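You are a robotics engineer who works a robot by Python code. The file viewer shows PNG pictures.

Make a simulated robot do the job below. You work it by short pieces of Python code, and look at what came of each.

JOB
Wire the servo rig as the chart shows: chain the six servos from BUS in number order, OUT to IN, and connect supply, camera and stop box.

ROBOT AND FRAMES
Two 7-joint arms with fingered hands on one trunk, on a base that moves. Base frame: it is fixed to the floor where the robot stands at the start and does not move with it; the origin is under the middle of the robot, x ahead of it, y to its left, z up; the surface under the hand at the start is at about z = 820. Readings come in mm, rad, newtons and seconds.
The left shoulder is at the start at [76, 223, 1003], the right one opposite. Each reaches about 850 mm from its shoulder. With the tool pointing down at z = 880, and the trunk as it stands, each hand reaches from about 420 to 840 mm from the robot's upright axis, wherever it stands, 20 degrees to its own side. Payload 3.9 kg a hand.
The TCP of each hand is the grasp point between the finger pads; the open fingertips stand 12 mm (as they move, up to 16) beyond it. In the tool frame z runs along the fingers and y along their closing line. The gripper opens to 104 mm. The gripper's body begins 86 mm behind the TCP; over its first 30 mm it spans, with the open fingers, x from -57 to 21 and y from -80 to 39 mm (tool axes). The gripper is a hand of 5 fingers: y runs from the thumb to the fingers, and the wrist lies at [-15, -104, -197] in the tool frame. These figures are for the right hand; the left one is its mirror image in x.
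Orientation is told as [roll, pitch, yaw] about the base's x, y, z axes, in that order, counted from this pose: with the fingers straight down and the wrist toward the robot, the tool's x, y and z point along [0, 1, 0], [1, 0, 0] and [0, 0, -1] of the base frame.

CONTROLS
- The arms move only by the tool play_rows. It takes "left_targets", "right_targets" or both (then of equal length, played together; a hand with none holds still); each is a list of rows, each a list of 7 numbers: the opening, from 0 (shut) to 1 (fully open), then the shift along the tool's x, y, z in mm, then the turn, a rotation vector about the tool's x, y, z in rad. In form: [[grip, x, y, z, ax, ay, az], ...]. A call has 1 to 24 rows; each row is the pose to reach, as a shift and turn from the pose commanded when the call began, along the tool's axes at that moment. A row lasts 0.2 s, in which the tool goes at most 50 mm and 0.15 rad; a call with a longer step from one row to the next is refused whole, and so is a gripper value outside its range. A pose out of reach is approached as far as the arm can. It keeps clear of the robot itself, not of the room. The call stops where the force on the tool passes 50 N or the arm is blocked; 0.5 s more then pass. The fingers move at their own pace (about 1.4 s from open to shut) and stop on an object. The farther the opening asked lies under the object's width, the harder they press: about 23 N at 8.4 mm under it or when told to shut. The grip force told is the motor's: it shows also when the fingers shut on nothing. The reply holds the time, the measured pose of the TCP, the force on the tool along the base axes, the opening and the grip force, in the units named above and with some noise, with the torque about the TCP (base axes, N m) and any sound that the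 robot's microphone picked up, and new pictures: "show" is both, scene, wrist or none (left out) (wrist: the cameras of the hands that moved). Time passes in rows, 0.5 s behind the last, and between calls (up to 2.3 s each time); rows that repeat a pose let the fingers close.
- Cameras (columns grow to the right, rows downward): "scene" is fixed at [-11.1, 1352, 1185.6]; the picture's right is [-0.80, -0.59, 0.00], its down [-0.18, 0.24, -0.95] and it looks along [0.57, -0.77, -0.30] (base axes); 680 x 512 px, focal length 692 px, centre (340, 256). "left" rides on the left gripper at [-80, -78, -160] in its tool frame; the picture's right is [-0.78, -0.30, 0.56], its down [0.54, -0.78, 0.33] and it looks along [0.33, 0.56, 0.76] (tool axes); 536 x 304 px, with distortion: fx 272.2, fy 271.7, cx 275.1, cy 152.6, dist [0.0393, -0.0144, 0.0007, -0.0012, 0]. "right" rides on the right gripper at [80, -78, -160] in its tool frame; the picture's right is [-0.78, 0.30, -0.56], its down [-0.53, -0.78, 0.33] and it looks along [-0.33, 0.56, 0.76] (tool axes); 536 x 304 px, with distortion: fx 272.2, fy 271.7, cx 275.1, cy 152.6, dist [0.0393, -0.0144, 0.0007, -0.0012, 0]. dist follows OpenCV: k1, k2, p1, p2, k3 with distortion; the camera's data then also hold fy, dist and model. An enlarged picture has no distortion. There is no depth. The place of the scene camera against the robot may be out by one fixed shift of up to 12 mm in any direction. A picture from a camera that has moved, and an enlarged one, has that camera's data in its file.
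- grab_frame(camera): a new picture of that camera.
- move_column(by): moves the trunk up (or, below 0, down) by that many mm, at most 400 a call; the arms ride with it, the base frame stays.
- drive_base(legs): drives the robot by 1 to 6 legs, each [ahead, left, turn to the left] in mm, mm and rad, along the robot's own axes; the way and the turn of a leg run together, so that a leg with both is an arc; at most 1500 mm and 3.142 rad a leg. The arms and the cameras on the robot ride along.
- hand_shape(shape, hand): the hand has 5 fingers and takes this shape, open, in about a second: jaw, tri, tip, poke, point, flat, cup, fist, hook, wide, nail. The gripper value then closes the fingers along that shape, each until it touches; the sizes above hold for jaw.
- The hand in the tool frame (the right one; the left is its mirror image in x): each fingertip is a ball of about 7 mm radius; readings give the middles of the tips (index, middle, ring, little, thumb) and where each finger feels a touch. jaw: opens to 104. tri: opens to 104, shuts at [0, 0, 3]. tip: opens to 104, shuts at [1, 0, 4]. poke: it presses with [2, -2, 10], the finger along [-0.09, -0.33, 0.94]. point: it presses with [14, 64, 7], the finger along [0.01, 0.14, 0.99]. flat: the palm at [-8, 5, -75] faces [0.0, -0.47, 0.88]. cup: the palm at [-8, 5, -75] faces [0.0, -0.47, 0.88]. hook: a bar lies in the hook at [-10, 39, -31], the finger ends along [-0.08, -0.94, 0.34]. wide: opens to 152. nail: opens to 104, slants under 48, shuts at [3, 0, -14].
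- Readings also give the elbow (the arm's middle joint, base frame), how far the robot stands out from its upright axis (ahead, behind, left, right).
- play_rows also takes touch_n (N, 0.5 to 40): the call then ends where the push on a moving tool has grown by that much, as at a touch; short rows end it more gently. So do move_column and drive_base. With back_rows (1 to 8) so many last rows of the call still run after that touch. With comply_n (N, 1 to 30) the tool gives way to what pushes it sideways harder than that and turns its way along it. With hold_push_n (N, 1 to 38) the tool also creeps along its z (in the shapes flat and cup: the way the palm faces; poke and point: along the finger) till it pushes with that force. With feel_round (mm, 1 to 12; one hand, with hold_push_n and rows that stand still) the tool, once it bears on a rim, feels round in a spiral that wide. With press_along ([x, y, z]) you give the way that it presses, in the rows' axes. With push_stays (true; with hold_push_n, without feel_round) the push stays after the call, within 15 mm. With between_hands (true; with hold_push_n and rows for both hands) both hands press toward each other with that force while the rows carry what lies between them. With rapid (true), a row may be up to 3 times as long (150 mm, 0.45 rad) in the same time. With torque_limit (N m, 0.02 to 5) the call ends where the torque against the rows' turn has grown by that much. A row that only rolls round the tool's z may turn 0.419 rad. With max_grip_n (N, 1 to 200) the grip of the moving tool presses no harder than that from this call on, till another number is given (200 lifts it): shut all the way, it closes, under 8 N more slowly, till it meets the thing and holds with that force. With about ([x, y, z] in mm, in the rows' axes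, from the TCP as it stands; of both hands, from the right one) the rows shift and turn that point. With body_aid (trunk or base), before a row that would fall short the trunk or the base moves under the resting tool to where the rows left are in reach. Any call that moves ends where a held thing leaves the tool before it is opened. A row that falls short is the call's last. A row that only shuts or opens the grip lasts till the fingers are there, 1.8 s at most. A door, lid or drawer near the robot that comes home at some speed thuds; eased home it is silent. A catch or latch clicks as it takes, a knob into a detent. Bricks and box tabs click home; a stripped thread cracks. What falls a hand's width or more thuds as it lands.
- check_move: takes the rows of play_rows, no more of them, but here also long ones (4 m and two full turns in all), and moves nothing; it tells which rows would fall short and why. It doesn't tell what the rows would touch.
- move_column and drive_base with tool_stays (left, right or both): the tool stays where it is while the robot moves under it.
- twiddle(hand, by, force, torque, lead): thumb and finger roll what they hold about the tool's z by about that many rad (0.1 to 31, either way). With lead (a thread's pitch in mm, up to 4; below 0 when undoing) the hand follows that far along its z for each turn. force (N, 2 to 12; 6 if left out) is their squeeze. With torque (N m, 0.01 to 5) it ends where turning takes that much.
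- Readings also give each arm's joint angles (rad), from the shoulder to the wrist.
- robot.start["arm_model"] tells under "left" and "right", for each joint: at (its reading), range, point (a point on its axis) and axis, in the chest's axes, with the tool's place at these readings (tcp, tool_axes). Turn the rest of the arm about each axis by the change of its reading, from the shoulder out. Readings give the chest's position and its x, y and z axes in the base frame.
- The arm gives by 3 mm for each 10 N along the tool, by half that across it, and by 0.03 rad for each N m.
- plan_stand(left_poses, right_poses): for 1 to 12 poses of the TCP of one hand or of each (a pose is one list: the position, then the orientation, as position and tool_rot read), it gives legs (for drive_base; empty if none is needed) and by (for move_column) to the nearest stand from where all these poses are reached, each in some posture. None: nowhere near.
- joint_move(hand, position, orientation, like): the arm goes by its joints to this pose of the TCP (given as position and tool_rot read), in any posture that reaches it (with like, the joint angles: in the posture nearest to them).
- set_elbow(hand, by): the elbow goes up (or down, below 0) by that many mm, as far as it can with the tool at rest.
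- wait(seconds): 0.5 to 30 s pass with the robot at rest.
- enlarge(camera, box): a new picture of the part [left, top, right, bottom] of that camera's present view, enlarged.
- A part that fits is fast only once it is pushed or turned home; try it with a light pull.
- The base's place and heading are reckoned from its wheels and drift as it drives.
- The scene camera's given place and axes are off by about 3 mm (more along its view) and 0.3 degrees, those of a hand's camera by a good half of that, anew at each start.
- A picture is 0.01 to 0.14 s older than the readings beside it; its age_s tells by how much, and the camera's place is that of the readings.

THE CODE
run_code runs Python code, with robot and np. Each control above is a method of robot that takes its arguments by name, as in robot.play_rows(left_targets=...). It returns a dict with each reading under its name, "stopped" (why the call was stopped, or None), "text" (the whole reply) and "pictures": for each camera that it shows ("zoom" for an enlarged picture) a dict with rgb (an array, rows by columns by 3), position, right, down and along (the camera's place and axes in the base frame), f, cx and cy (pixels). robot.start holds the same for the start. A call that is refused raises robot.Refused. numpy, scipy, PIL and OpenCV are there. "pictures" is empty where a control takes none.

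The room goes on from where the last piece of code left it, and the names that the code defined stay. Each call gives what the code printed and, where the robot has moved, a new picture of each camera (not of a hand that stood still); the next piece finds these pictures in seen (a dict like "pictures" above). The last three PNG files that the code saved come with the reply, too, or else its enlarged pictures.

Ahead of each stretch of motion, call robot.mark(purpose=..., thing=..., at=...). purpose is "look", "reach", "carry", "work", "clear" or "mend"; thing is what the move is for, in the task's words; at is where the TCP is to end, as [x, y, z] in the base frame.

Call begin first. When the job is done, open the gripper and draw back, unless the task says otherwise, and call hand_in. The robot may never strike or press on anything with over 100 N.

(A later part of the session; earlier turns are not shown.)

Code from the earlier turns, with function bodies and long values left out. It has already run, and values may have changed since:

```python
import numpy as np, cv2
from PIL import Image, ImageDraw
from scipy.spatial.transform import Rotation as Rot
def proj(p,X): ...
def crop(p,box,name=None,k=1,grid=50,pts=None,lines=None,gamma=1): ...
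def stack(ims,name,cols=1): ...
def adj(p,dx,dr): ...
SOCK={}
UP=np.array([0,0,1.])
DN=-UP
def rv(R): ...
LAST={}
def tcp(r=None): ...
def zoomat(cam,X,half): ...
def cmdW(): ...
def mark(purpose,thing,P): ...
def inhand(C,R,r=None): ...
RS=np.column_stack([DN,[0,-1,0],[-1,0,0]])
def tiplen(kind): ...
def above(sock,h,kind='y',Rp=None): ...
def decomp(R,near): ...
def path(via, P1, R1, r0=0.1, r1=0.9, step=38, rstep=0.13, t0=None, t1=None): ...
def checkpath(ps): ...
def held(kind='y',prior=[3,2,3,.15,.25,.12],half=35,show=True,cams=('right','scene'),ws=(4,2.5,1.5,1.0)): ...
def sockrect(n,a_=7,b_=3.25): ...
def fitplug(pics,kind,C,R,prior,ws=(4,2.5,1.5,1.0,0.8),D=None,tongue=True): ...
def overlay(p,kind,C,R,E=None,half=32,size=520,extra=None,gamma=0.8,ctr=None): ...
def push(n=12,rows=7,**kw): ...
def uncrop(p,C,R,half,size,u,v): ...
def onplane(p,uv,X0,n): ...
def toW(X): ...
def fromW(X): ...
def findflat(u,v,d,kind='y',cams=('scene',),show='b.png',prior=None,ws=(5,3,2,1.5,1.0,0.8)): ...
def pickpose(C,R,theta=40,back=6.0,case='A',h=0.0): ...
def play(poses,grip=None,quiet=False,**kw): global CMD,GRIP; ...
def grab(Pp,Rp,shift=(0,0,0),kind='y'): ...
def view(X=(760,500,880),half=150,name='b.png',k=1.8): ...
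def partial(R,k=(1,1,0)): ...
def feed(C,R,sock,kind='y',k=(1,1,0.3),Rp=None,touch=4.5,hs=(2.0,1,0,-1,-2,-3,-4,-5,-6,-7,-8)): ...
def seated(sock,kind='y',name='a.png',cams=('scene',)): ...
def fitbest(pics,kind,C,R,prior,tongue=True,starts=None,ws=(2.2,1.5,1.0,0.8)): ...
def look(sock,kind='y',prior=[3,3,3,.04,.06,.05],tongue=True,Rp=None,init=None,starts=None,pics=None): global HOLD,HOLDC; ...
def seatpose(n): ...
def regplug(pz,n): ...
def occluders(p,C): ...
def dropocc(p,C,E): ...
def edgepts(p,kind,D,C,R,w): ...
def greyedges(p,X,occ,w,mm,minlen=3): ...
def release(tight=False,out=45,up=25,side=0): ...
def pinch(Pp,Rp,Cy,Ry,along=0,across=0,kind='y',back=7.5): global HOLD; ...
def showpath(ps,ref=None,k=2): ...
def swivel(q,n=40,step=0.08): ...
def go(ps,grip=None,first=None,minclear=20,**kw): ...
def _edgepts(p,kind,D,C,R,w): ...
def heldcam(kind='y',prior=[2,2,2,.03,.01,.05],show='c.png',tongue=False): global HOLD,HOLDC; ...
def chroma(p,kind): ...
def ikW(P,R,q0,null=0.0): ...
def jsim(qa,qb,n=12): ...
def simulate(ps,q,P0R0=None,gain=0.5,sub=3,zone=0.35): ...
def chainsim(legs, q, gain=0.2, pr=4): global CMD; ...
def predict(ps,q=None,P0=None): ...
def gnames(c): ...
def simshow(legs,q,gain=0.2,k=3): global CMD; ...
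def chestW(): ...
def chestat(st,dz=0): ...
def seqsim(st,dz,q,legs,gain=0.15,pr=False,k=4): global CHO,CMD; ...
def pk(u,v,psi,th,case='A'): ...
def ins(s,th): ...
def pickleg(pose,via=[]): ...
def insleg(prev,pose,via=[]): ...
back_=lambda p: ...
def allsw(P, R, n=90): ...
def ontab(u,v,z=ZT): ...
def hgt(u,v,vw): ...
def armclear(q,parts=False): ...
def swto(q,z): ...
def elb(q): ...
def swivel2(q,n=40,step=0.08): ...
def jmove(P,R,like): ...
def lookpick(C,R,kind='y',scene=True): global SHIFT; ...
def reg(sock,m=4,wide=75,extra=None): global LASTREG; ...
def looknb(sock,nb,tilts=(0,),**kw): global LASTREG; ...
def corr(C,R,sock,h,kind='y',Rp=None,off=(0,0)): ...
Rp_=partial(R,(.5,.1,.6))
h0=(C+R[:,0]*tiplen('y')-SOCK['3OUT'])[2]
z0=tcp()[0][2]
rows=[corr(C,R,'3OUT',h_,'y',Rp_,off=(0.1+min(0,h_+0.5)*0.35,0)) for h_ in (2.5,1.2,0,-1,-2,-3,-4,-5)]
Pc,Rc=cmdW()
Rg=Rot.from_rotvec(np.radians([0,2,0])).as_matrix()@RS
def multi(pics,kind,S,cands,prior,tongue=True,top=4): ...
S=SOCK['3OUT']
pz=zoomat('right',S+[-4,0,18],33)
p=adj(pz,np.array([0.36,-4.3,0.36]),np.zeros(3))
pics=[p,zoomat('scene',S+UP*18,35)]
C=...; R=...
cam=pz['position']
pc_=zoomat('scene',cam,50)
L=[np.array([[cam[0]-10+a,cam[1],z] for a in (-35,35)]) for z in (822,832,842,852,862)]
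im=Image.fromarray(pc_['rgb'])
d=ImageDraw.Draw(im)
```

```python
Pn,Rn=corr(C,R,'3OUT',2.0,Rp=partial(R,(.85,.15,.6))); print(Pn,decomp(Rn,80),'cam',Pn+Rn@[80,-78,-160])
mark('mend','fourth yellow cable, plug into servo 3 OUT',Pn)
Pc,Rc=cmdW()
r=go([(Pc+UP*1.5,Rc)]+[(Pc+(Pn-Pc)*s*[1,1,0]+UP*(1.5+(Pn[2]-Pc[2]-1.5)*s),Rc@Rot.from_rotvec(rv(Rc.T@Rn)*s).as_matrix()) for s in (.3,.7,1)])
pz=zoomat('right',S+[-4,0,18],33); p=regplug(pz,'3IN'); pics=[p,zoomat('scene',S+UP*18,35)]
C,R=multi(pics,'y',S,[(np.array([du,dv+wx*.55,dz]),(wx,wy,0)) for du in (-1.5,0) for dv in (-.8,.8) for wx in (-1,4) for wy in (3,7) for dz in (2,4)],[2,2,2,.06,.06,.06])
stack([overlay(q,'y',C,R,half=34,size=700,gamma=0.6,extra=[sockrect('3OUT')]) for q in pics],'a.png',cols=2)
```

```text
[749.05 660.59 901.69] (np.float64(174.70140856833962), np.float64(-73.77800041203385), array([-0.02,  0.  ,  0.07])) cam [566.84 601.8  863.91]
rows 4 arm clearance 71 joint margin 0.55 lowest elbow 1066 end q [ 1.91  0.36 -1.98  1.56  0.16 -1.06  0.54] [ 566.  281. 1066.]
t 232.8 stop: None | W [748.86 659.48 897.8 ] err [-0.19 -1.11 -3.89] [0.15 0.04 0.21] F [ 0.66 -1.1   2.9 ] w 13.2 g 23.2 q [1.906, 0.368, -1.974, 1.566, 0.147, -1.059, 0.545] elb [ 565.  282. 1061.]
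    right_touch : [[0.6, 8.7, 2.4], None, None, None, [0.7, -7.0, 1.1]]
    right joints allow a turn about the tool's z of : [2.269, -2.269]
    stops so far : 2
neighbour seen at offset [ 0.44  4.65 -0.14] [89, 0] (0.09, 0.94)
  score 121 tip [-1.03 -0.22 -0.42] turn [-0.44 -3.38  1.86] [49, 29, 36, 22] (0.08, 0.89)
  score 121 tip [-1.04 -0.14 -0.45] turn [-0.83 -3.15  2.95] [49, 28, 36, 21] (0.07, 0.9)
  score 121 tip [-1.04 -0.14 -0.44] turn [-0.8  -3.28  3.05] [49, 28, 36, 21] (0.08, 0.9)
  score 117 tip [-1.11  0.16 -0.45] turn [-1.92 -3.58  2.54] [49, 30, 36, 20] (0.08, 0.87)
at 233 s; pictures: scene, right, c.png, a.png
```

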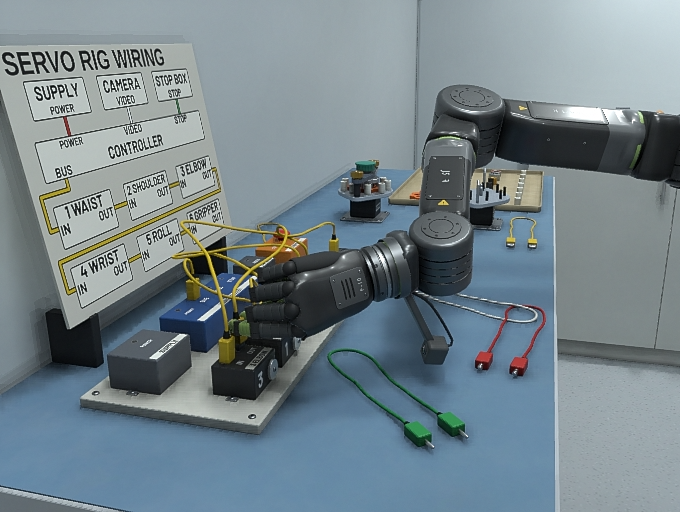

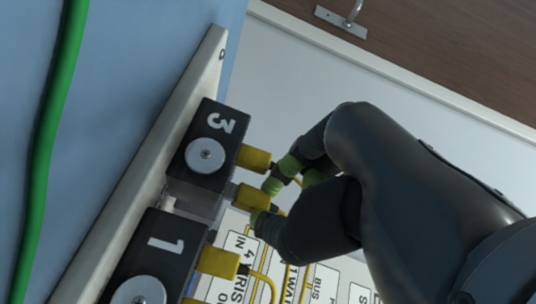

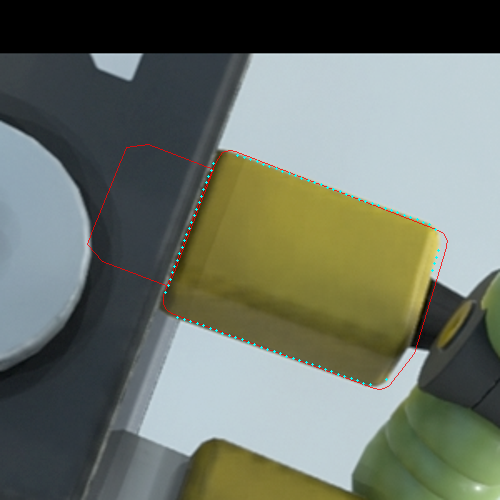

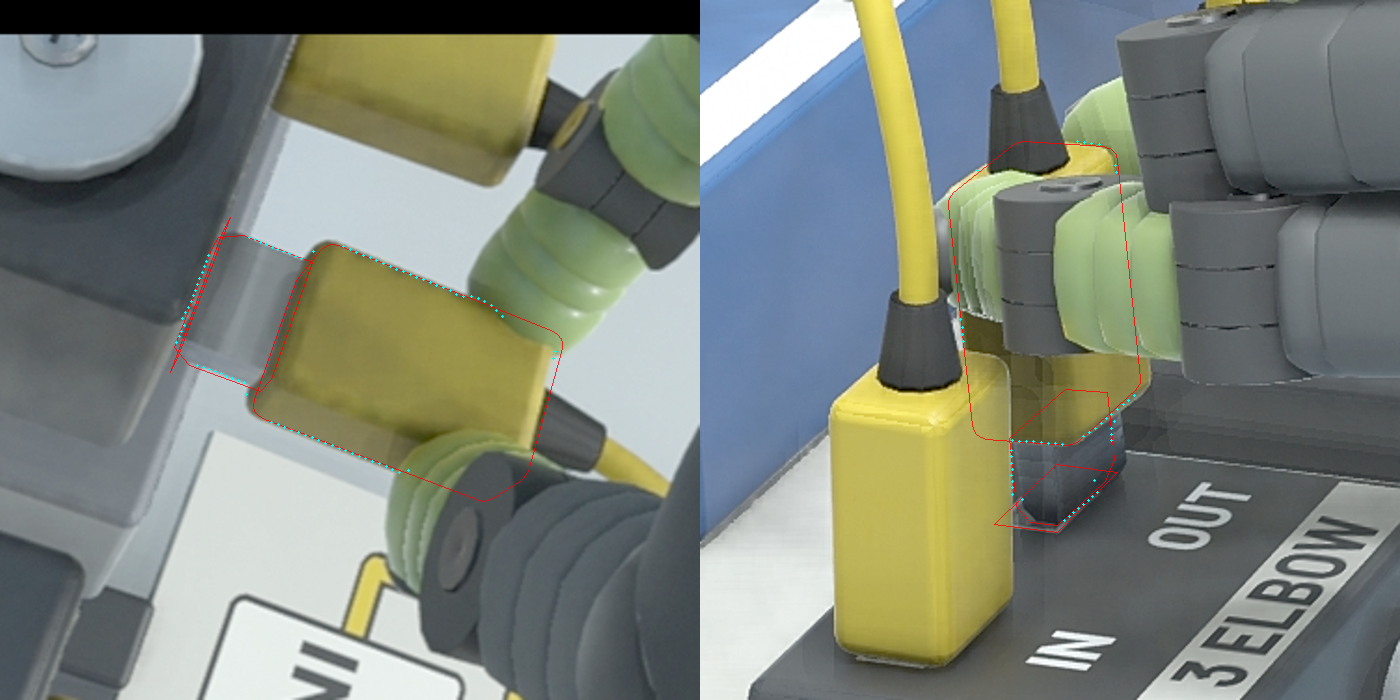

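```python
s_=zoomat('scene',S+UP*6,20)
ims=[]
for wz in (0,-5):
    Rg=Rot.from_rotvec(np.radians([0,0,wz])).as_matrix()@R; tip=C+R[:,0]*tiplen('y')+[wz*0.09,0,0]; s_['E']=[]
    ims.append(overlay(s_,'y',tip-Rg[:,0]*tiplen('y'),Rg,half=15,size=700,gamma=0.45,extra=[sockrect('3OUT')],ctr=S+UP*6))
stack(ims,'a.png',cols=2)
C_,R_=multi(pics,'y',S,[(np.array([du,dv,-.3]),(wx,wy,wz)) for du in (-1.8,-1.3) for dv in (-.5,0) for wx in (0,) for wy in (3,5) for wz in (-5,-8)],[2,2,2,.06,.06,.06])
```

```text
score 130 tip [-1.58 -0.33 -0.4 ] turn [-0.1  -3.73  9.61] [51, 33, 35, 25] (0.16, 0.9)
  score 129 tip [-1.68 -0.17 -0.39] turn [-0.71 -4.27  9.82] [48, 32, 35, 25] (0.16, 0.92)
  score 127 tip [-1.6  -0.41 -0.31] turn [ 0.18 -4.2   7.35] [47, 30, 36, 24] (0.14, 0.93)
  score 127 tip [-1.59 -0.41 -0.31] turn [ 0.18 -4.15  7.51] [47, 30, 36, 24] (0.14, 0.93)
at 233 s; pictures: a.png
```

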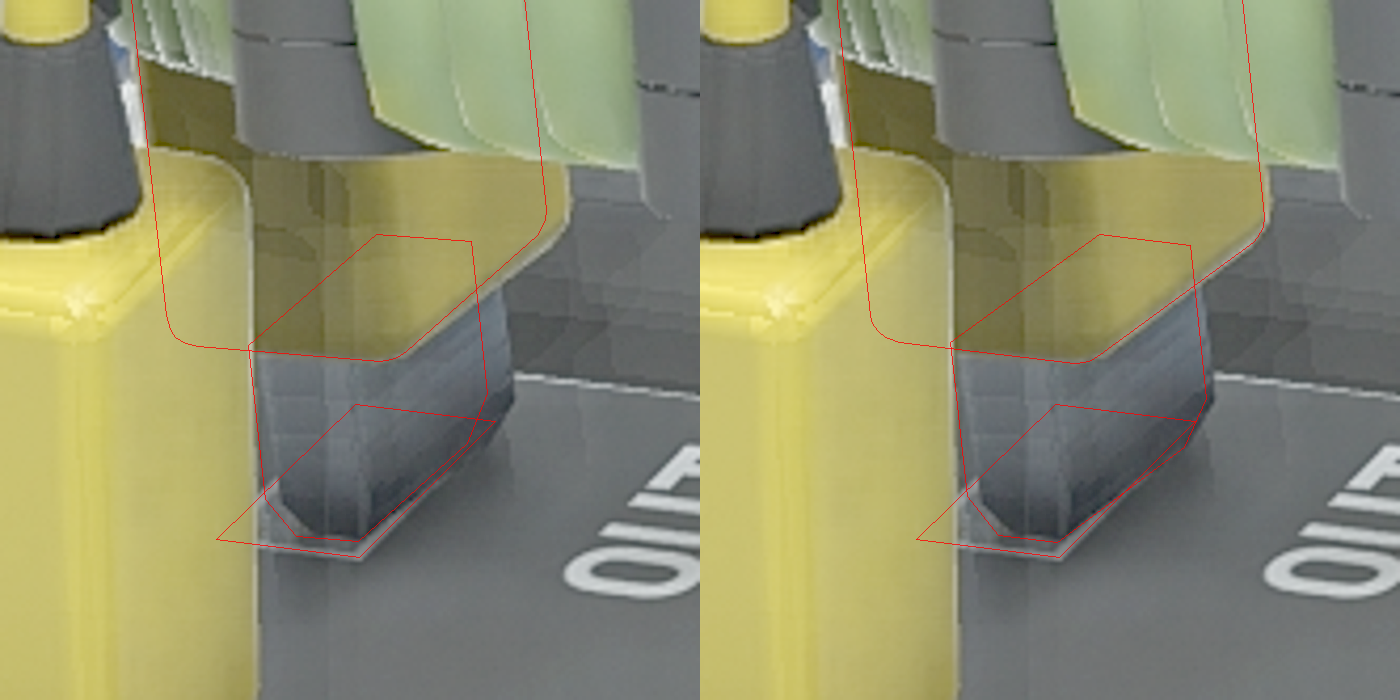

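```python
Rg=Rot.from_rotvec(np.radians([0.1,4,-7.3])).as_matrix()@RS; Cg=S+[-1.75,-0.3,-0.35]-Rg[:,0]*tiplen('y')
Pn,Rn=corr(Cg,Rg,'3OUT',3.3,Rp=partial(Rg,(1,.15,1))); print(Pn,decomp(Rn,80),'cam',Pn+Rn@[80,-78,-160])
Pc,Rc=cmdW()
r=go([(Pc+UP*2.8,Rc)]+[(Pc+(Pn-Pc)*s*[1,1,0]+UP*(2.8+(Pn[2]-Pc[2]-2.8)*s),Rc@Rot.from_rotvec(rv(Rc.T@Rn)*s).as_matrix()) for s in (.3,.7,1)])
pz=zoomat('right',S+[-4,0,18],33); p=regplug(pz,'3IN'); pics=[p,zoomat('scene',S+UP*18,35)]
C,R=multi(pics,'y',S,[(np.array([du,dv,dz]),(0,wy,wz)) for du in (-1,0.5) for dv in (-1,1) for wz in (-4,2) for wy in (3,7) for dz in (1,2.5)],[2,2,2,.06,.06,.06])
s_=zoomat('scene',S+UP*6,20); s_['E']=[]
stack([overlay(pics[0],'y',C,R,half=30,size=700,gamma=0.6,extra=[sockrect('3OUT')]),overlay(s_,'y',C,R,half=18,size=700,gamma=0.45,extra=[sockrect('3OUT')],ctr=S+UP*8)],'a.png',cols=2)
```

```text
[749.44 659.62 901.42] (np.float64(182.25049049989497), np.float64(-74.32978017345586), array([-0.02,  0.  ,  0.07])) cam [576.84 577.58 861.88]
rows 4 arm clearance 64 joint margin 0.58 lowest elbow 1065 end q [ 1.92  0.44 -1.99  1.61  0.08 -0.91  0.54] [ 571.  256. 1066.]
t 234.1 stop: None | W [749.63 659.84 901.4 ] err [ 0.2   0.21 -0.02] [-0.05  0.49 -0.2 ] F [0.62 0.52 0.6 ] w 15.1 g 10.0 q [1.913, 0.442, -1.976, 1.607, 0.08, -0.918, 0.538] elb [ 570.  255. 1062.]
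    right_touch : [[1.4, 9.1, 3.3], None, None, None, [2.7, -6.7, 3.1]]
    right joints allow a turn about the tool's z of : [2.967, -2.618]
    stops so far : 2
neighbour seen at offset [ 2.23  5.71 -1.74] [93, 0] (0.11, 1.0)
  score 69 tip [-2.94  4.51  0.77] turn [-6.01 -7.27 -6.06] [24, 26, 17, 22] (0.16, 0.78)
  score 60 tip [-2.13  2.45 -0.35] turn [-7.28 -8.06 -1.4 ] [5, 29, 16, 22] (0.11, 0.83)
  score 58 tip [-2.56  3.08  1.7 ] turn [ 0.57 -5.31 -1.6 ] [23, 25, 18, 23] (0.18, 0.65)
  score 58 tip [-2.47  3.9   0.75] turn [-4.47 -6.27 -5.08] [23, 24, 17, 21] (0.2, 0.68)
at 234 s; pictures: scene, right, c.png, a.png
```

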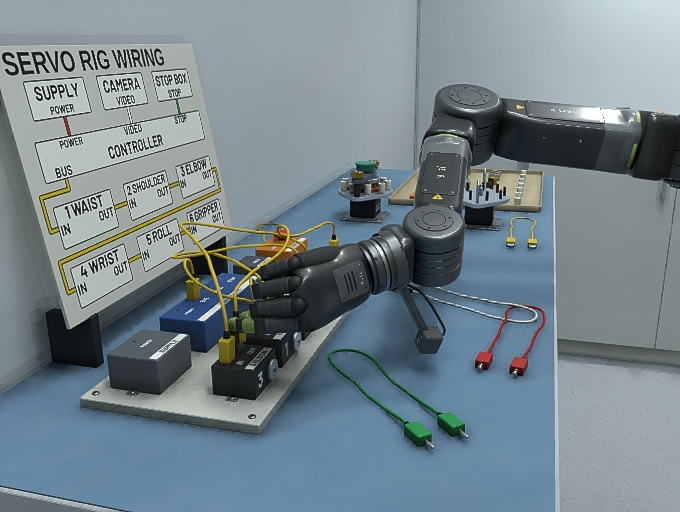

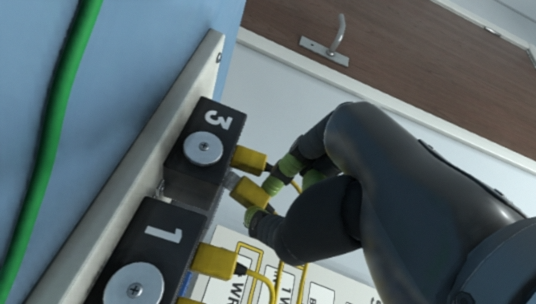

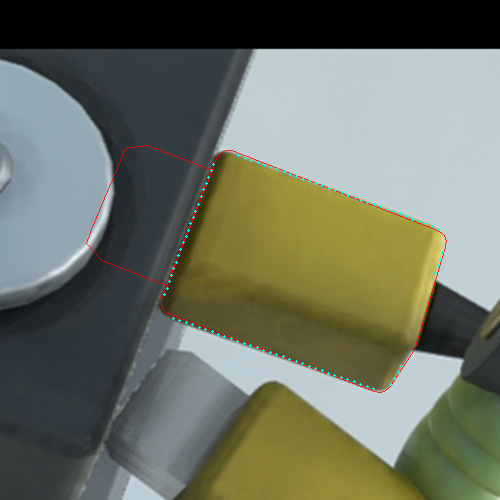

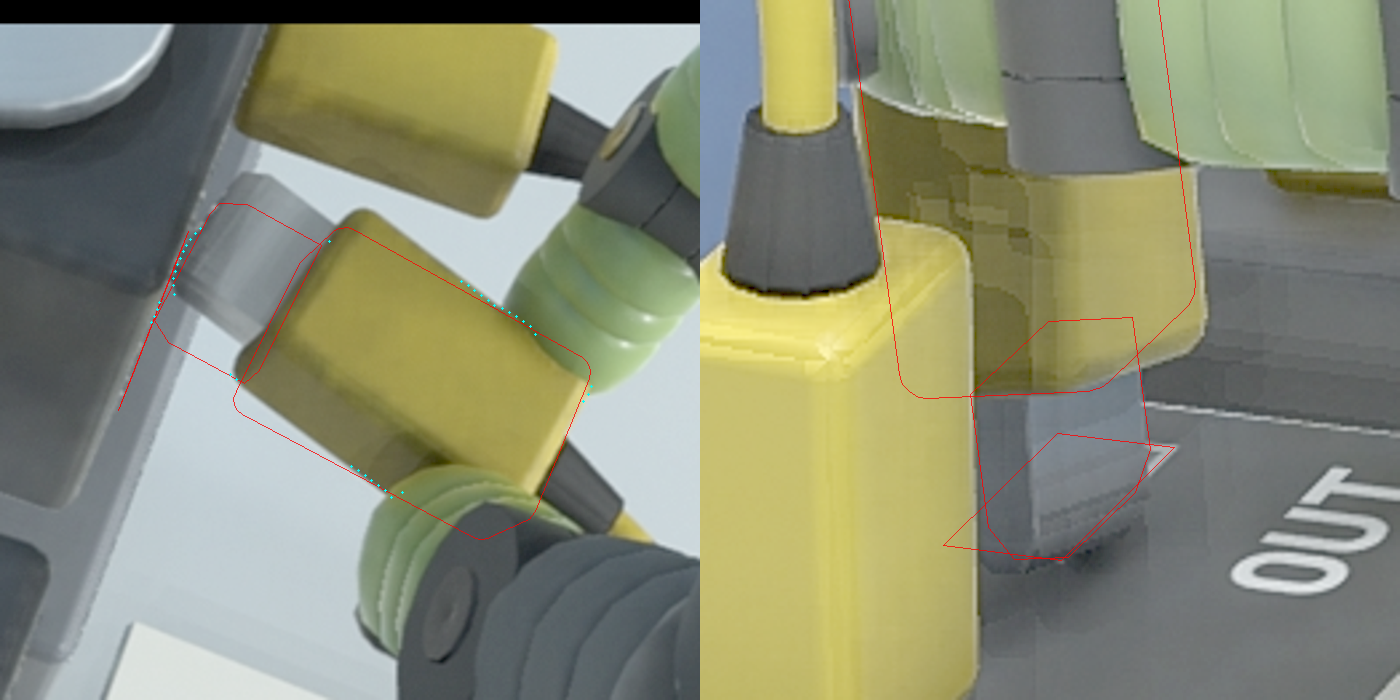

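```python
print(LAST['right_ft_torque'])
Pc,Rc=cmdW()
r=play([(Pc+[1.0*s,0,0],Rc) for s in (.3,.7,1,1,1,1,1)],hold_push_n=3.5,press_along=[float(v) for v in Rc.T@DN]); print(LAST['right_ft_torque'])
def look3(cands,sock='3OUT',nb='3IN'):
    global pics
    S=SOCK[sock]; pz=zoomat('right',S+[-4,0,18],33); p=regplug(pz,nb); pics=[p,zoomat('scene',S+UP*18,35)]
    C,R=multi(pics,'y',S,cands,[2,2,2,.06,.06,.06])
    s_=zoomat('scene',S+UP*6,20); s_['E']=[]
    stack([overlay(pics[0],'y',C,R,half=30,size=700,gamma=0.6,extra=[sockrect(sock)]),overlay(s_,'y',C,R,half=18,size=700,gamma=0.45,extra=[sockrect(sock)],ctr=S+UP*8)],'a.png',cols=2)
    return C,R
C,R=look3([(np.array([du,dv+wx*.55,dz]),(wx,wy,-1)) for du in (-2,0) for dv in (-1,1) for wx in (0,5,10) for wy in (3,7) for dz in (0,)])
```

```text
[0.05, -0.02, 0.03]
t 235.8 stop: None | W [750.48 661.55 899.9 ] err [-0.16  1.71 -1.5 ] [ 0.12 -0.22  0.21] F [-0.82  0.94  2.9 ] w 13.6 g 22.8 q [1.904, 0.44, -1.974, 1.599, 0.07, -0.913, 0.541] elb [ 568.  259. 1061.]
    right_mean force : [-0.24, 0.69, 3.13]
    right_touch : [[0.7, 10.7, 2.9], None, None, None, [0.8, -6.3, 2.0]]
    right joints allow a turn about the tool's z of : [2.967, -2.618]
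    stops so far : 2
[0.04, -0.04, -0.02]
neighbour seen at offset [ 0.35  4.13 -1.04] [87, 0] (0.1, 0.95)
  score 100 tip [-3.65  6.47  0.97] turn [-9.43 -8.01 -5.71] [42, 27, 36, 22] (0.14, 0.79)
  score 98 tip [-3.73  6.63  0.96] turn [-9.85 -8.72 -4.69] [44, 29, 34, 22] (0.1, 0.76)
  score 90 tip [-1.51  7.8   0.24] turn [-12.57  -1.34  -0.55] [66, 26, 34, 7] (0.17, 0.68)
  score 81 tip [-1.41  7.88  0.29] turn [-12.74  -0.87   2.45] [66, 23, 34, 7] (0.23, 0.62)
at 236 s; pictures: scene, c.png, a.png
```

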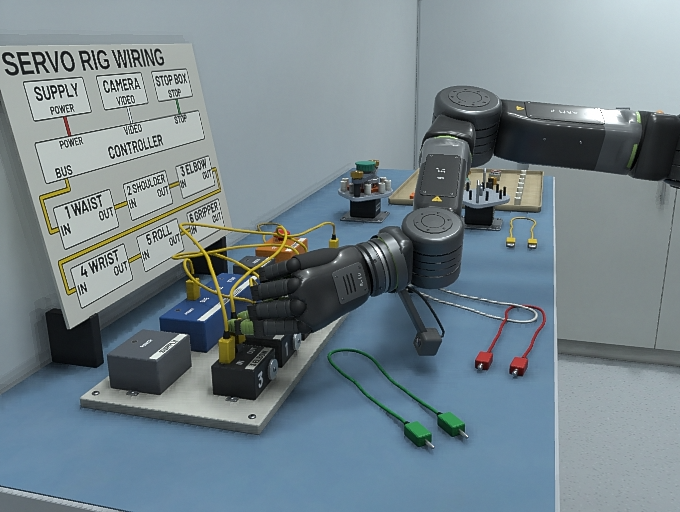

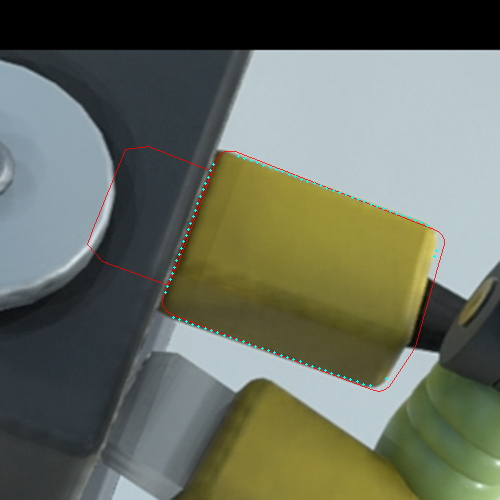

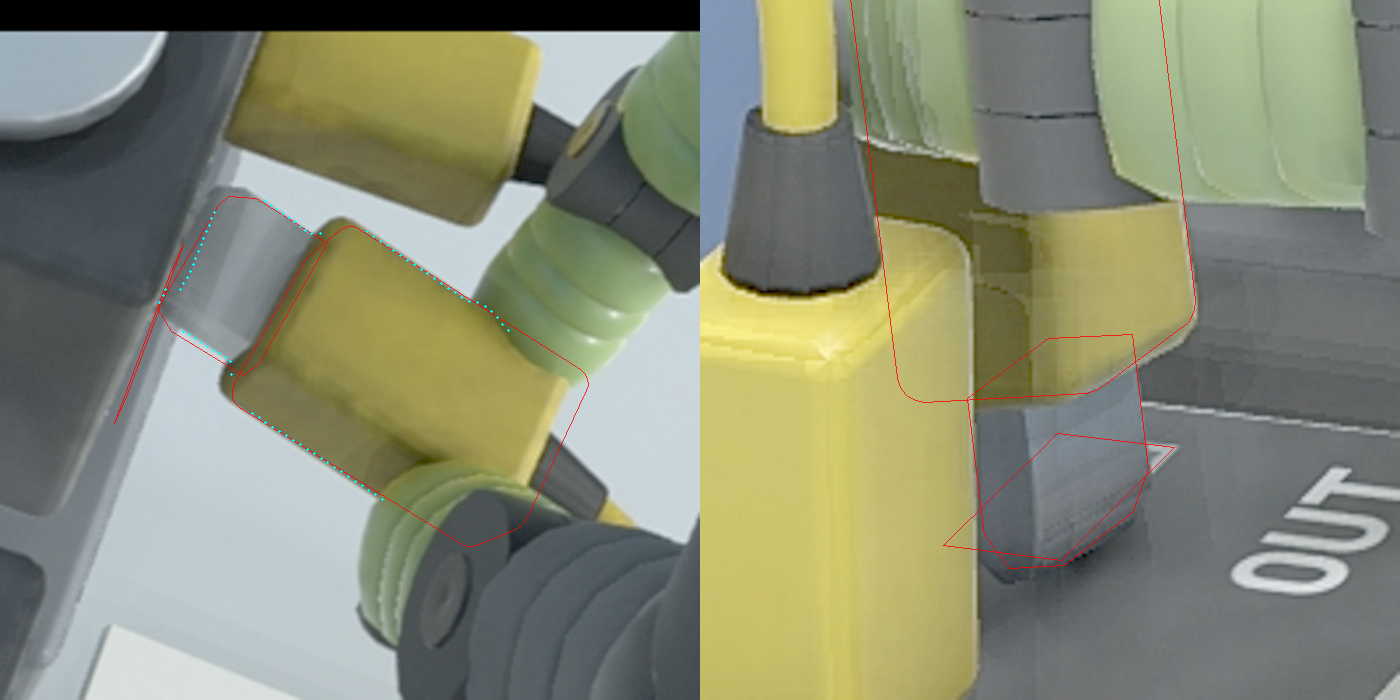

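```python
p0=pics[0]; dv_=S-p0['position']; dv_/=np.linalg.norm(dv_); best=None
for dd in (-5,-3,-1.5,0):
    print('depth shift',dd); pp_=[adj(p0,dv_*dd,np.zeros(3)),pics[1]]
    C_,R_=multi(pp_,'y',S,[(np.array([-3.7,dv,dz]),(wx,8,2)) for dv in (7,8) for wx in (11,13) for dz in (0.7,)],[2,2,2,.06,.06,.04],top=1)
    if dd==-3: keep=(C_,R_,pp_,[list(p['E']) for p in pp_])
C,R,pp_,Es=keep
for p,E in zip(pp_,Es): p['E']=E
s_=zoomat('scene',S+UP*6,20); s_['E']=[]
stack([overlay(pp_[0],'y',C,R,half=30,size=700,gamma=0.6,extra=[sockrect('3OUT')]),overlay(s_,'y',C,R,half=18,size=700,gamma=0.45,extra=[sockrect('3OUT')],ctr=S+UP*8)],'a.png',cols=2)
```

```text
depth shift -5
  score 106 tip [-3.95  7.15  1.11] turn [-10.96  -9.13  -4.64] [53, 28, 34, 21] (0.1, 0.78)
depth shift -3
  score 106 tip [-3.93  7.05  0.85] turn [-10.79  -9.14  -4.32] [55, 30, 33, 22] (0.16, 0.76)
depth shift -1.5
  score 103 tip [-3.9   6.92  0.79] turn [-10.58  -9.15  -4.79] [49, 29, 32, 22] (0.14, 0.78)
depth shift 0
  score 91 tip [-4.01  7.15  0.56] turn [-11.3   -9.41  -4.36] [49, 29, 33, 23] (0.14, 0.68)
at 236 s; pictures: a.png
```

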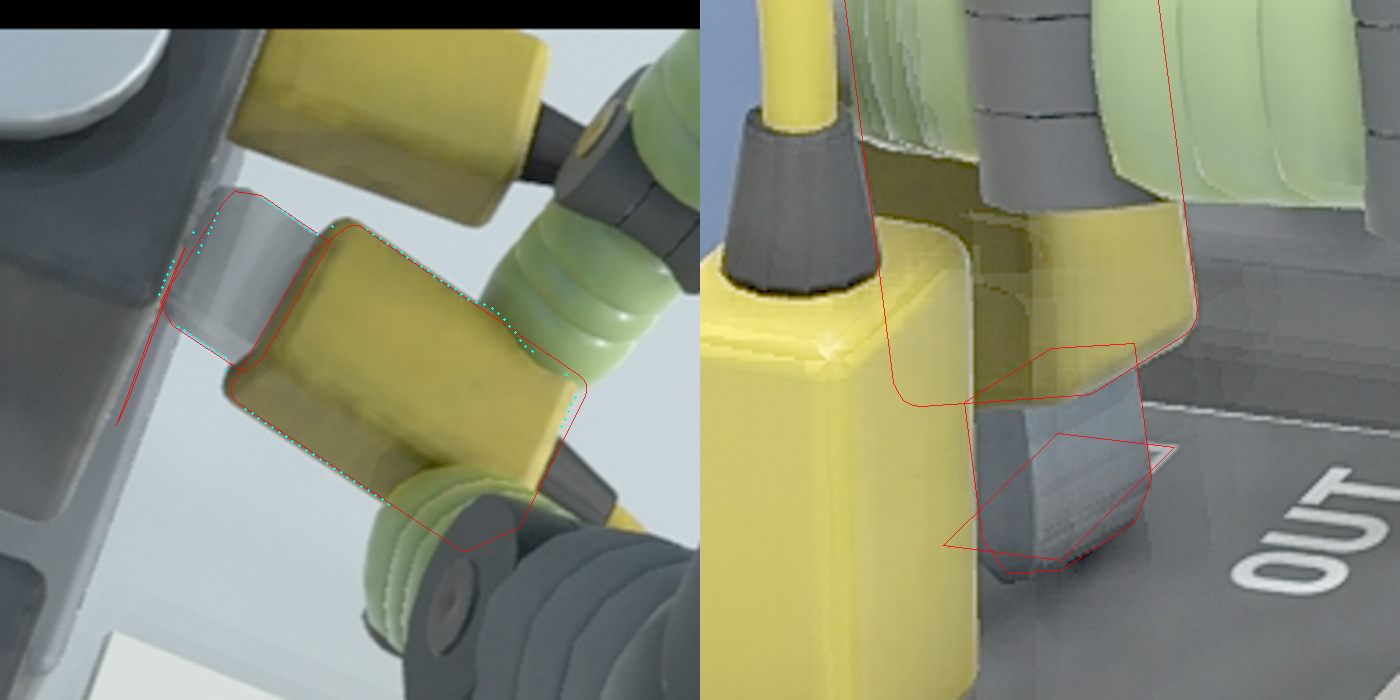

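```python
Pn,Rn=corr(C,R,'3OUT',0.2,Rp=partial(R,(1.0,.55,.5)),off=(0.3,-0.5)); print(Pn,decomp(Rn,80),'cam',Pn+Rn@[80,-78,-160])
Pc,Rc=cmdW(); w=rv(Rc.T@Rn)
r=play([(Pc+(Pn-Pc)*s,Rc@Rot.from_rotvec(w*s).as_matrix()) for s in (.06,.18,.34,.5,.66,.82,.94,1,1)],hold_push_n=2.5,press_along=[float(v) for v in Rc.T@DN])
C,R=look3([(np.array([du,dv+wx*.55,dz]),(wx,wy,0)) for du in (-2,0) for dv in (-1,1) for wx in (0,4) for wy in (3,7) for dz in (0,-1.5)])
```

```text
[752.14 659.8  898.54] (np.float64(179.98724957034483), np.float64(-78.90512697591429), array([ 0.02,  0.  , -0.11])) cam [579.66 577.02 860.05]
t 238.4 stop: None | W [752.49 657.18 898.  ] err [ 0.35 -2.62 -0.54] [ 0.23 -0.17 -0.02] F [-0.76 -0.04  3.1 ] w 14.3 g 19.9 q [1.953, 0.37, -2.04, 1.569, 0.183, -0.979, 0.363] elb [ 565.  275. 1076.]
    right_touch : [[0.5, 10.0, 3.3], None, None, None, [0.3, -5.6, 1.9]]
    right joints allow a turn about the tool's z of : [2.618, -2.269]
    stops so far : 2
neighbour seen at offset [-0.8   4.66 -0.44] [35, 0] (0.1, 0.97)
  score 82 tip [ 0.37 -2.05  0.63] turn [ 1.59 -6.25 -8.28] [42, 14, 36, 19] (0.11, 0.74)
  score 80 tip [ 3.27 -0.74  0.06] turn [-0.06 -1.21 -0.82] [46, 23, 35, 10] (0.2, 0.7)
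  score 76 tip [-1.9  -2.9   0.51] turn [  3.75 -12.89  -6.31] [45, 12, 33, 17] (0.18, 0.71)
  score 75 tip [ 3.14 -0.77  0.13] turn [-0.13 -1.52 -1.42] [46, 23, 35, 10] (0.18, 0.66)
at 239 s; pictures: scene, right, c.png, a.png
```

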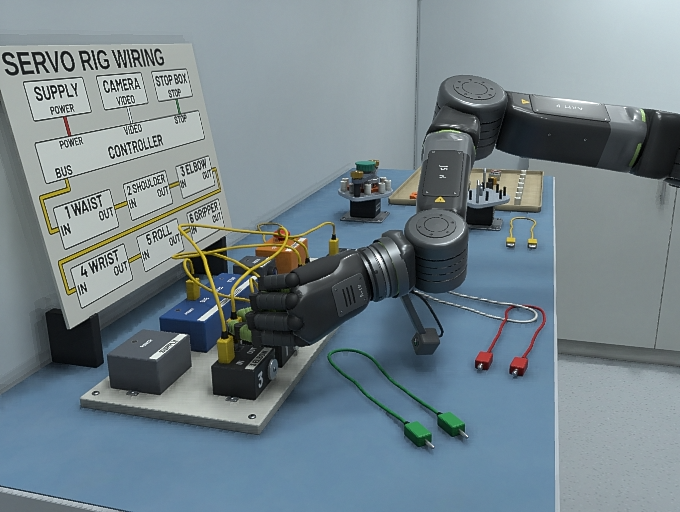

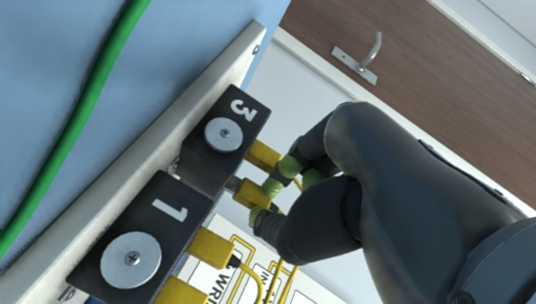

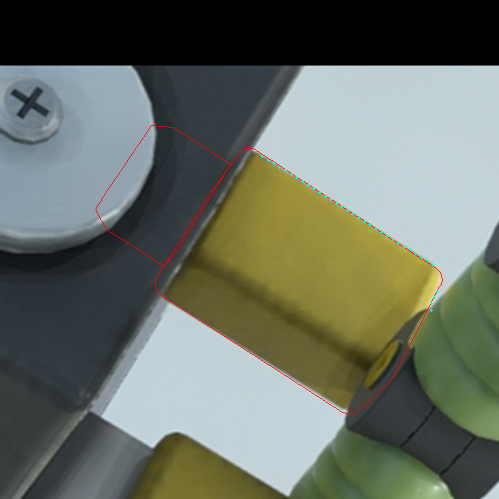

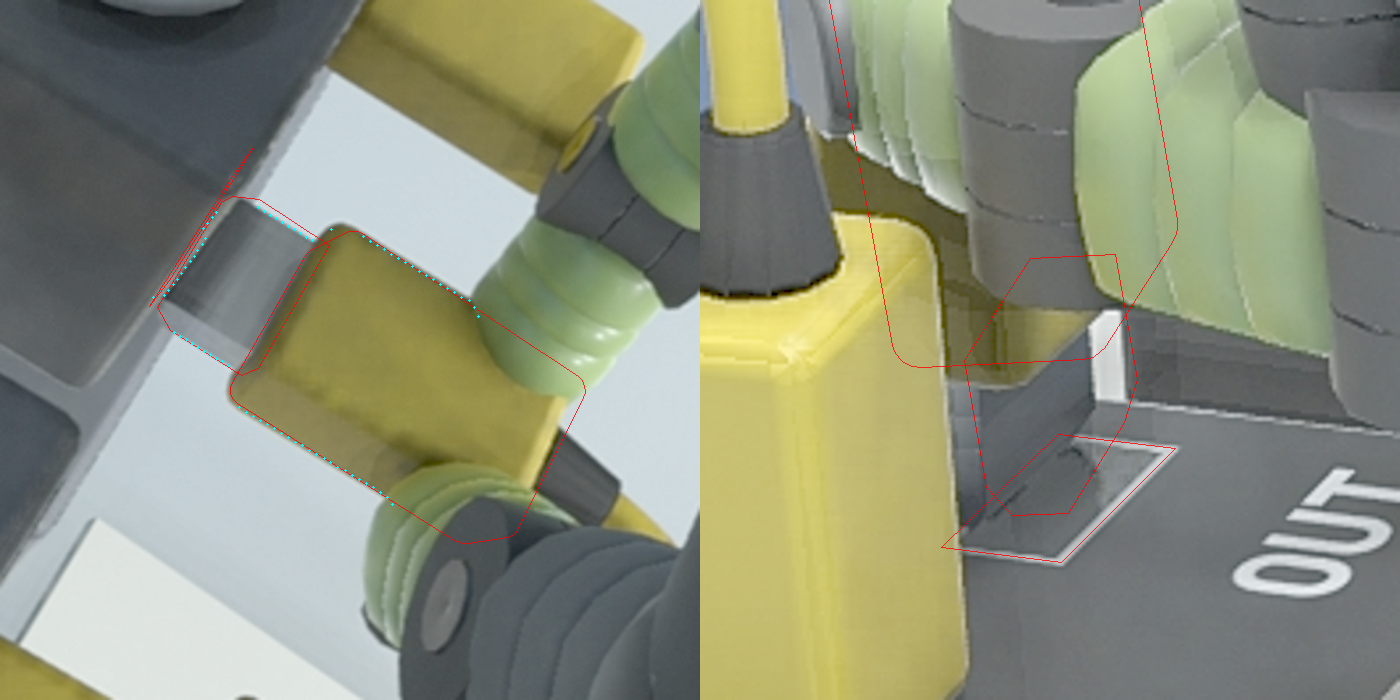

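```python
C,R=look3([(np.array([du,dv,0.]),(0,wy,wz)) for du in (3.3,4.2,5) for dv in (-1,0.5) for wy in (-2,1) for wz in (-4,0)])
g,_=seated('3IN',name='b.png')
```

```text
neighbour seen at offset [-1.36  4.25  0.81] [34, 0] (0.11, 1.0)
  score 77 tip [ 3.54 -0.38 -0.22] turn [-0.56 -1.04  5.44] [33, 24, 34, 14] (0.15, 0.73)
  score 76 tip [ 3.47 -0.33 -0.15] turn [-0.68 -0.98  0.14] [37, 23, 35, 11] (0.14, 0.72)
  score 76 tip [ 3.23 -0.57 -0.08] turn [ 0.44 -1.76  0.41] [38, 24, 35, 10] (0.15, 0.71)
  score 76 tip [ 3.28 -0.52 -0.09] turn [ 0.33 -1.62  0.59] [38, 24, 34, 11] (0.13, 0.71)
3IN gap 0.08 [77, 0] (0.03, 1.0)
at 239 s; pictures: c.png, a.png, b.png
```

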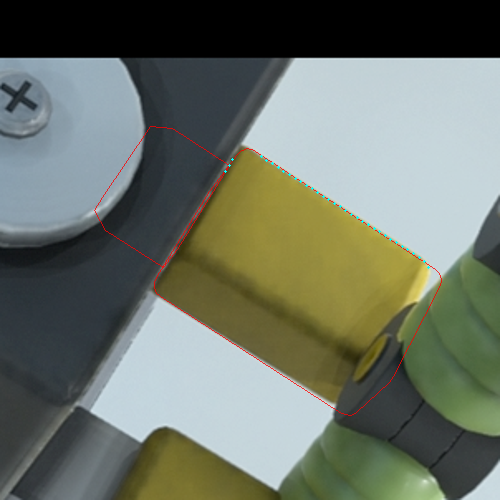

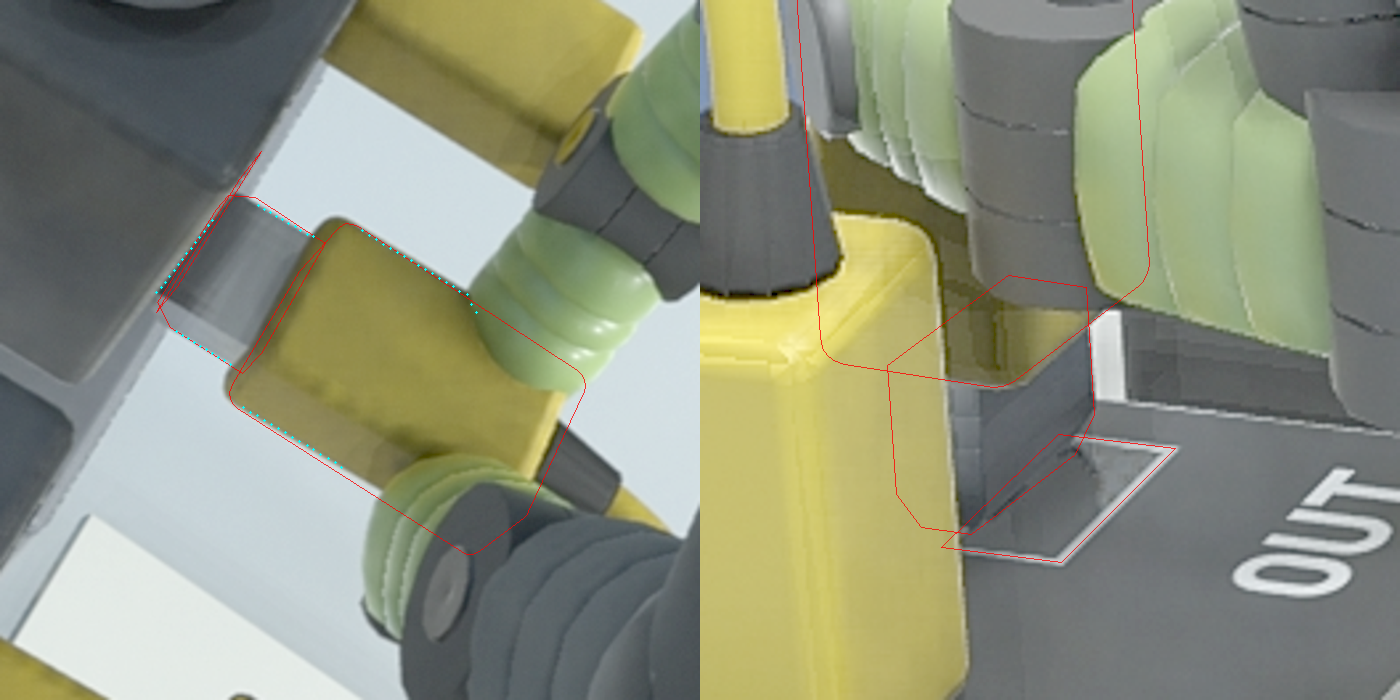

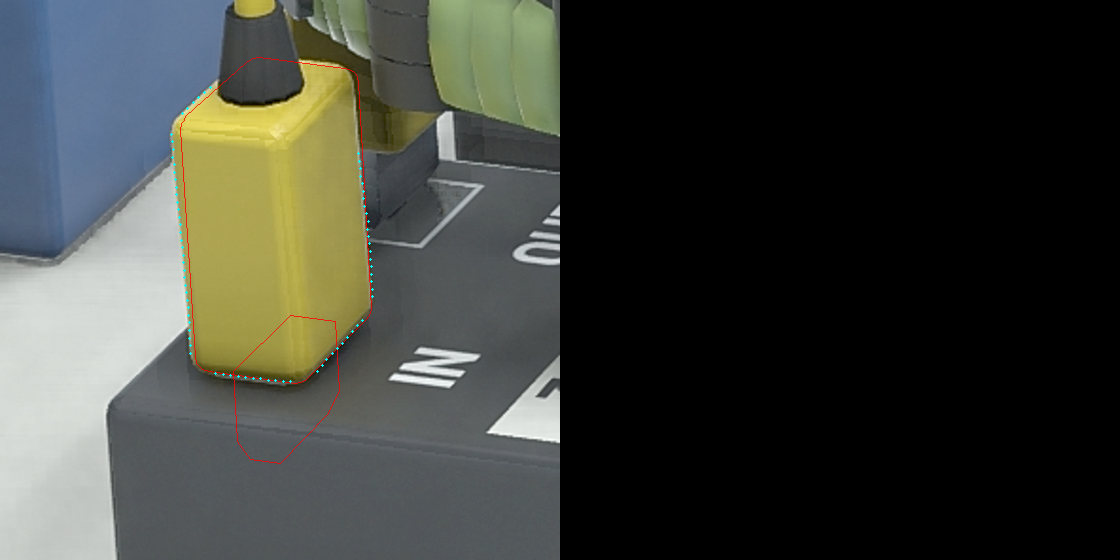

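```python
Pc,Rc=cmdW()
r=play([(Pc+np.array([-3.9,0.4,0])*s,Rc) for s in (.15,.35,.55,.75,.9,1,1,1)],hold_push_n=3.5,press_along=[float(v) for v in Rc.T@DN])
C,R=look3([(np.array([du,dv,dz]),(0,wy,-1)) for du in (0,1) for dv in (-.7,0.5) for wy in (-2,1) for dz in (-.5,-2.5)])
```

```text
t 240.8 stop: None | W [748.63 659.99 898.  ] err [0.03 2.41 0.  ] [-0.06 -0.06 -0.05] F [-0.68  0.46  4.1 ] w 13.1 g 22.7 q [1.95, 0.37, -2.037, 1.58, 0.182, -0.991, 0.363] elb [ 566.  276. 1073.]
    right_mean force : [0.53, 0.04, 3.01]
    right_touch : [[0.7, 10.3, 3.7], None, None, None, [-0.1, -5.5, 1.9]]
    right joints allow a turn about the tool's z of : [2.618, -2.269]
    stops so far : 2
neighbour seen at offset [0.57 4.69 0.3 ] [81, 0] (0.08, 0.96)
  score 79 tip [ 2.99 -0.77 -0.39] turn [ 0.71  5.14 -1.94] [40, 32, 35, 9] (0.16, 0.68)
  score 78 tip [ 3.32 -0.58 -0.38] turn [-0.13  6.18  0.65] [39, 34, 35, 10] (0.14, 0.66)
  score 73 tip [ 1.5  -1.37 -0.7 ] turn [ 1.72  2.08 -2.35] [45, 26, 36, 9] (0.2, 0.63)
  score 73 tip [ 1.56 -1.31 -0.77] turn [ 1.31  2.1  -1.95] [43, 26, 36, 9] (0.18, 0.64)
at 244 s; pictures: scene, right, c.png, a.png
```

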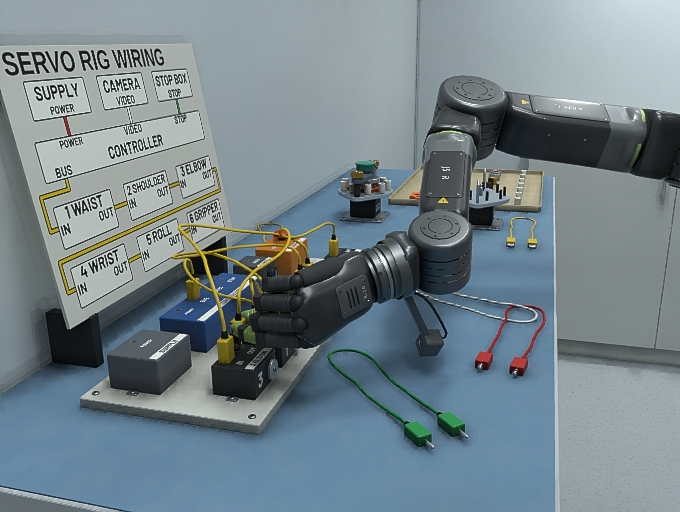

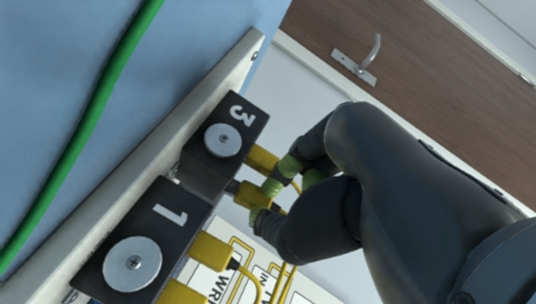

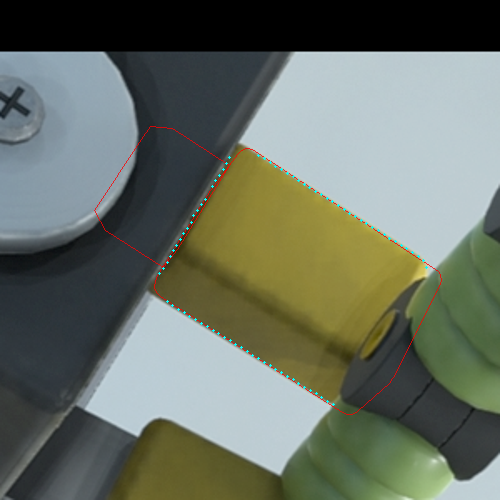

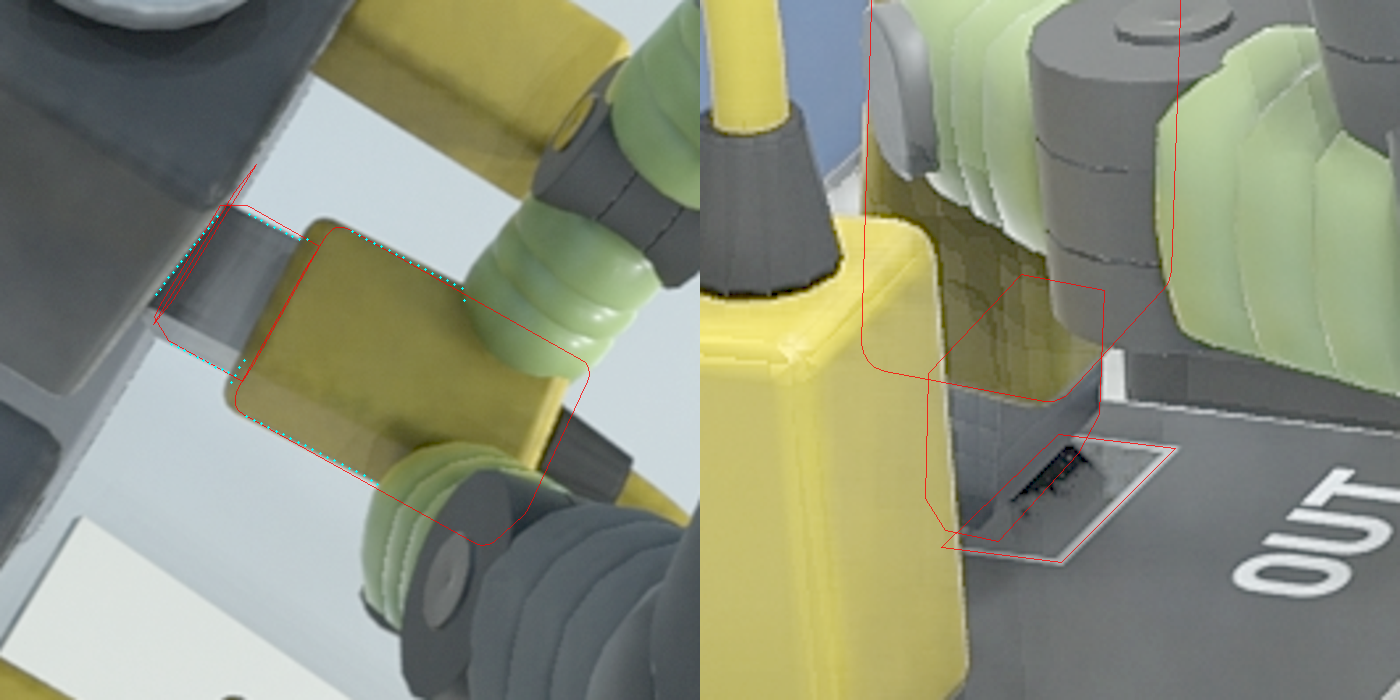

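```python
Pc,Rc=cmdW()
r=play([(Pc+[0.4,-0.3,2.5],Rc),(Pc+[1.2,-1,4.6],Rc),(Pc+[1.5,-1.5,5.0],Rc),(Pc+[1.5,-1.5,5.0],Rc)],max_grip_n=10)
C,R=look3([(np.array([du,wx*.55+dv,2.2]),(wx,wy,-1)) for du,wy in ((4,-4),(1.5,1),(-1,5)) for dv in (-2.5,-1) for wx in (1,5,9)])
```

```text
t 245.7 stop: None | W [750.71 657.84 900.8 ] err [ 0.58 -0.65 -2.2 ] [0.   0.23 0.03] F [-0.84 -0.54  0.4 ] w 13.9 g 4.8 q [1.958, 0.375, -2.035, 1.583, 0.194, -0.986, 0.356] elb [ 564.  275. 1078.]
    right_touch : [[1.0, 11.3, 3.0], None, None, None, [0.8, -5.1, 3.2]]
    right joints allow a turn about the tool's z of : [2.618, -2.269]
    stops so far : 2
neighbour seen at offset [ 1.57  4.94 -0.48] [86, 0] (0.08, 0.95)
  score 121 tip [ 4.03 -0.46  2.13] turn [-0.79  4.58  2.68] [68, 21, 35, 7] (0.09, 0.92)
  score 118 tip [ 4.04 -0.49  2.15] turn [-0.71  4.67  1.86] [68, 21, 35, 9] (0.09, 0.89)
  score 105 tip [ 3.39 -0.3   2.09] turn [-2.23  3.76 -4.98] [68, 25, 35, 6] (0.13, 0.78)
  score 104 tip [ 2.44 -0.61  2.12] turn [-1.67  1.26 -4.16] [68, 26, 35, 10] (0.15, 0.75)
at 250 s; pictures: scene, right, c.png, a.png
```

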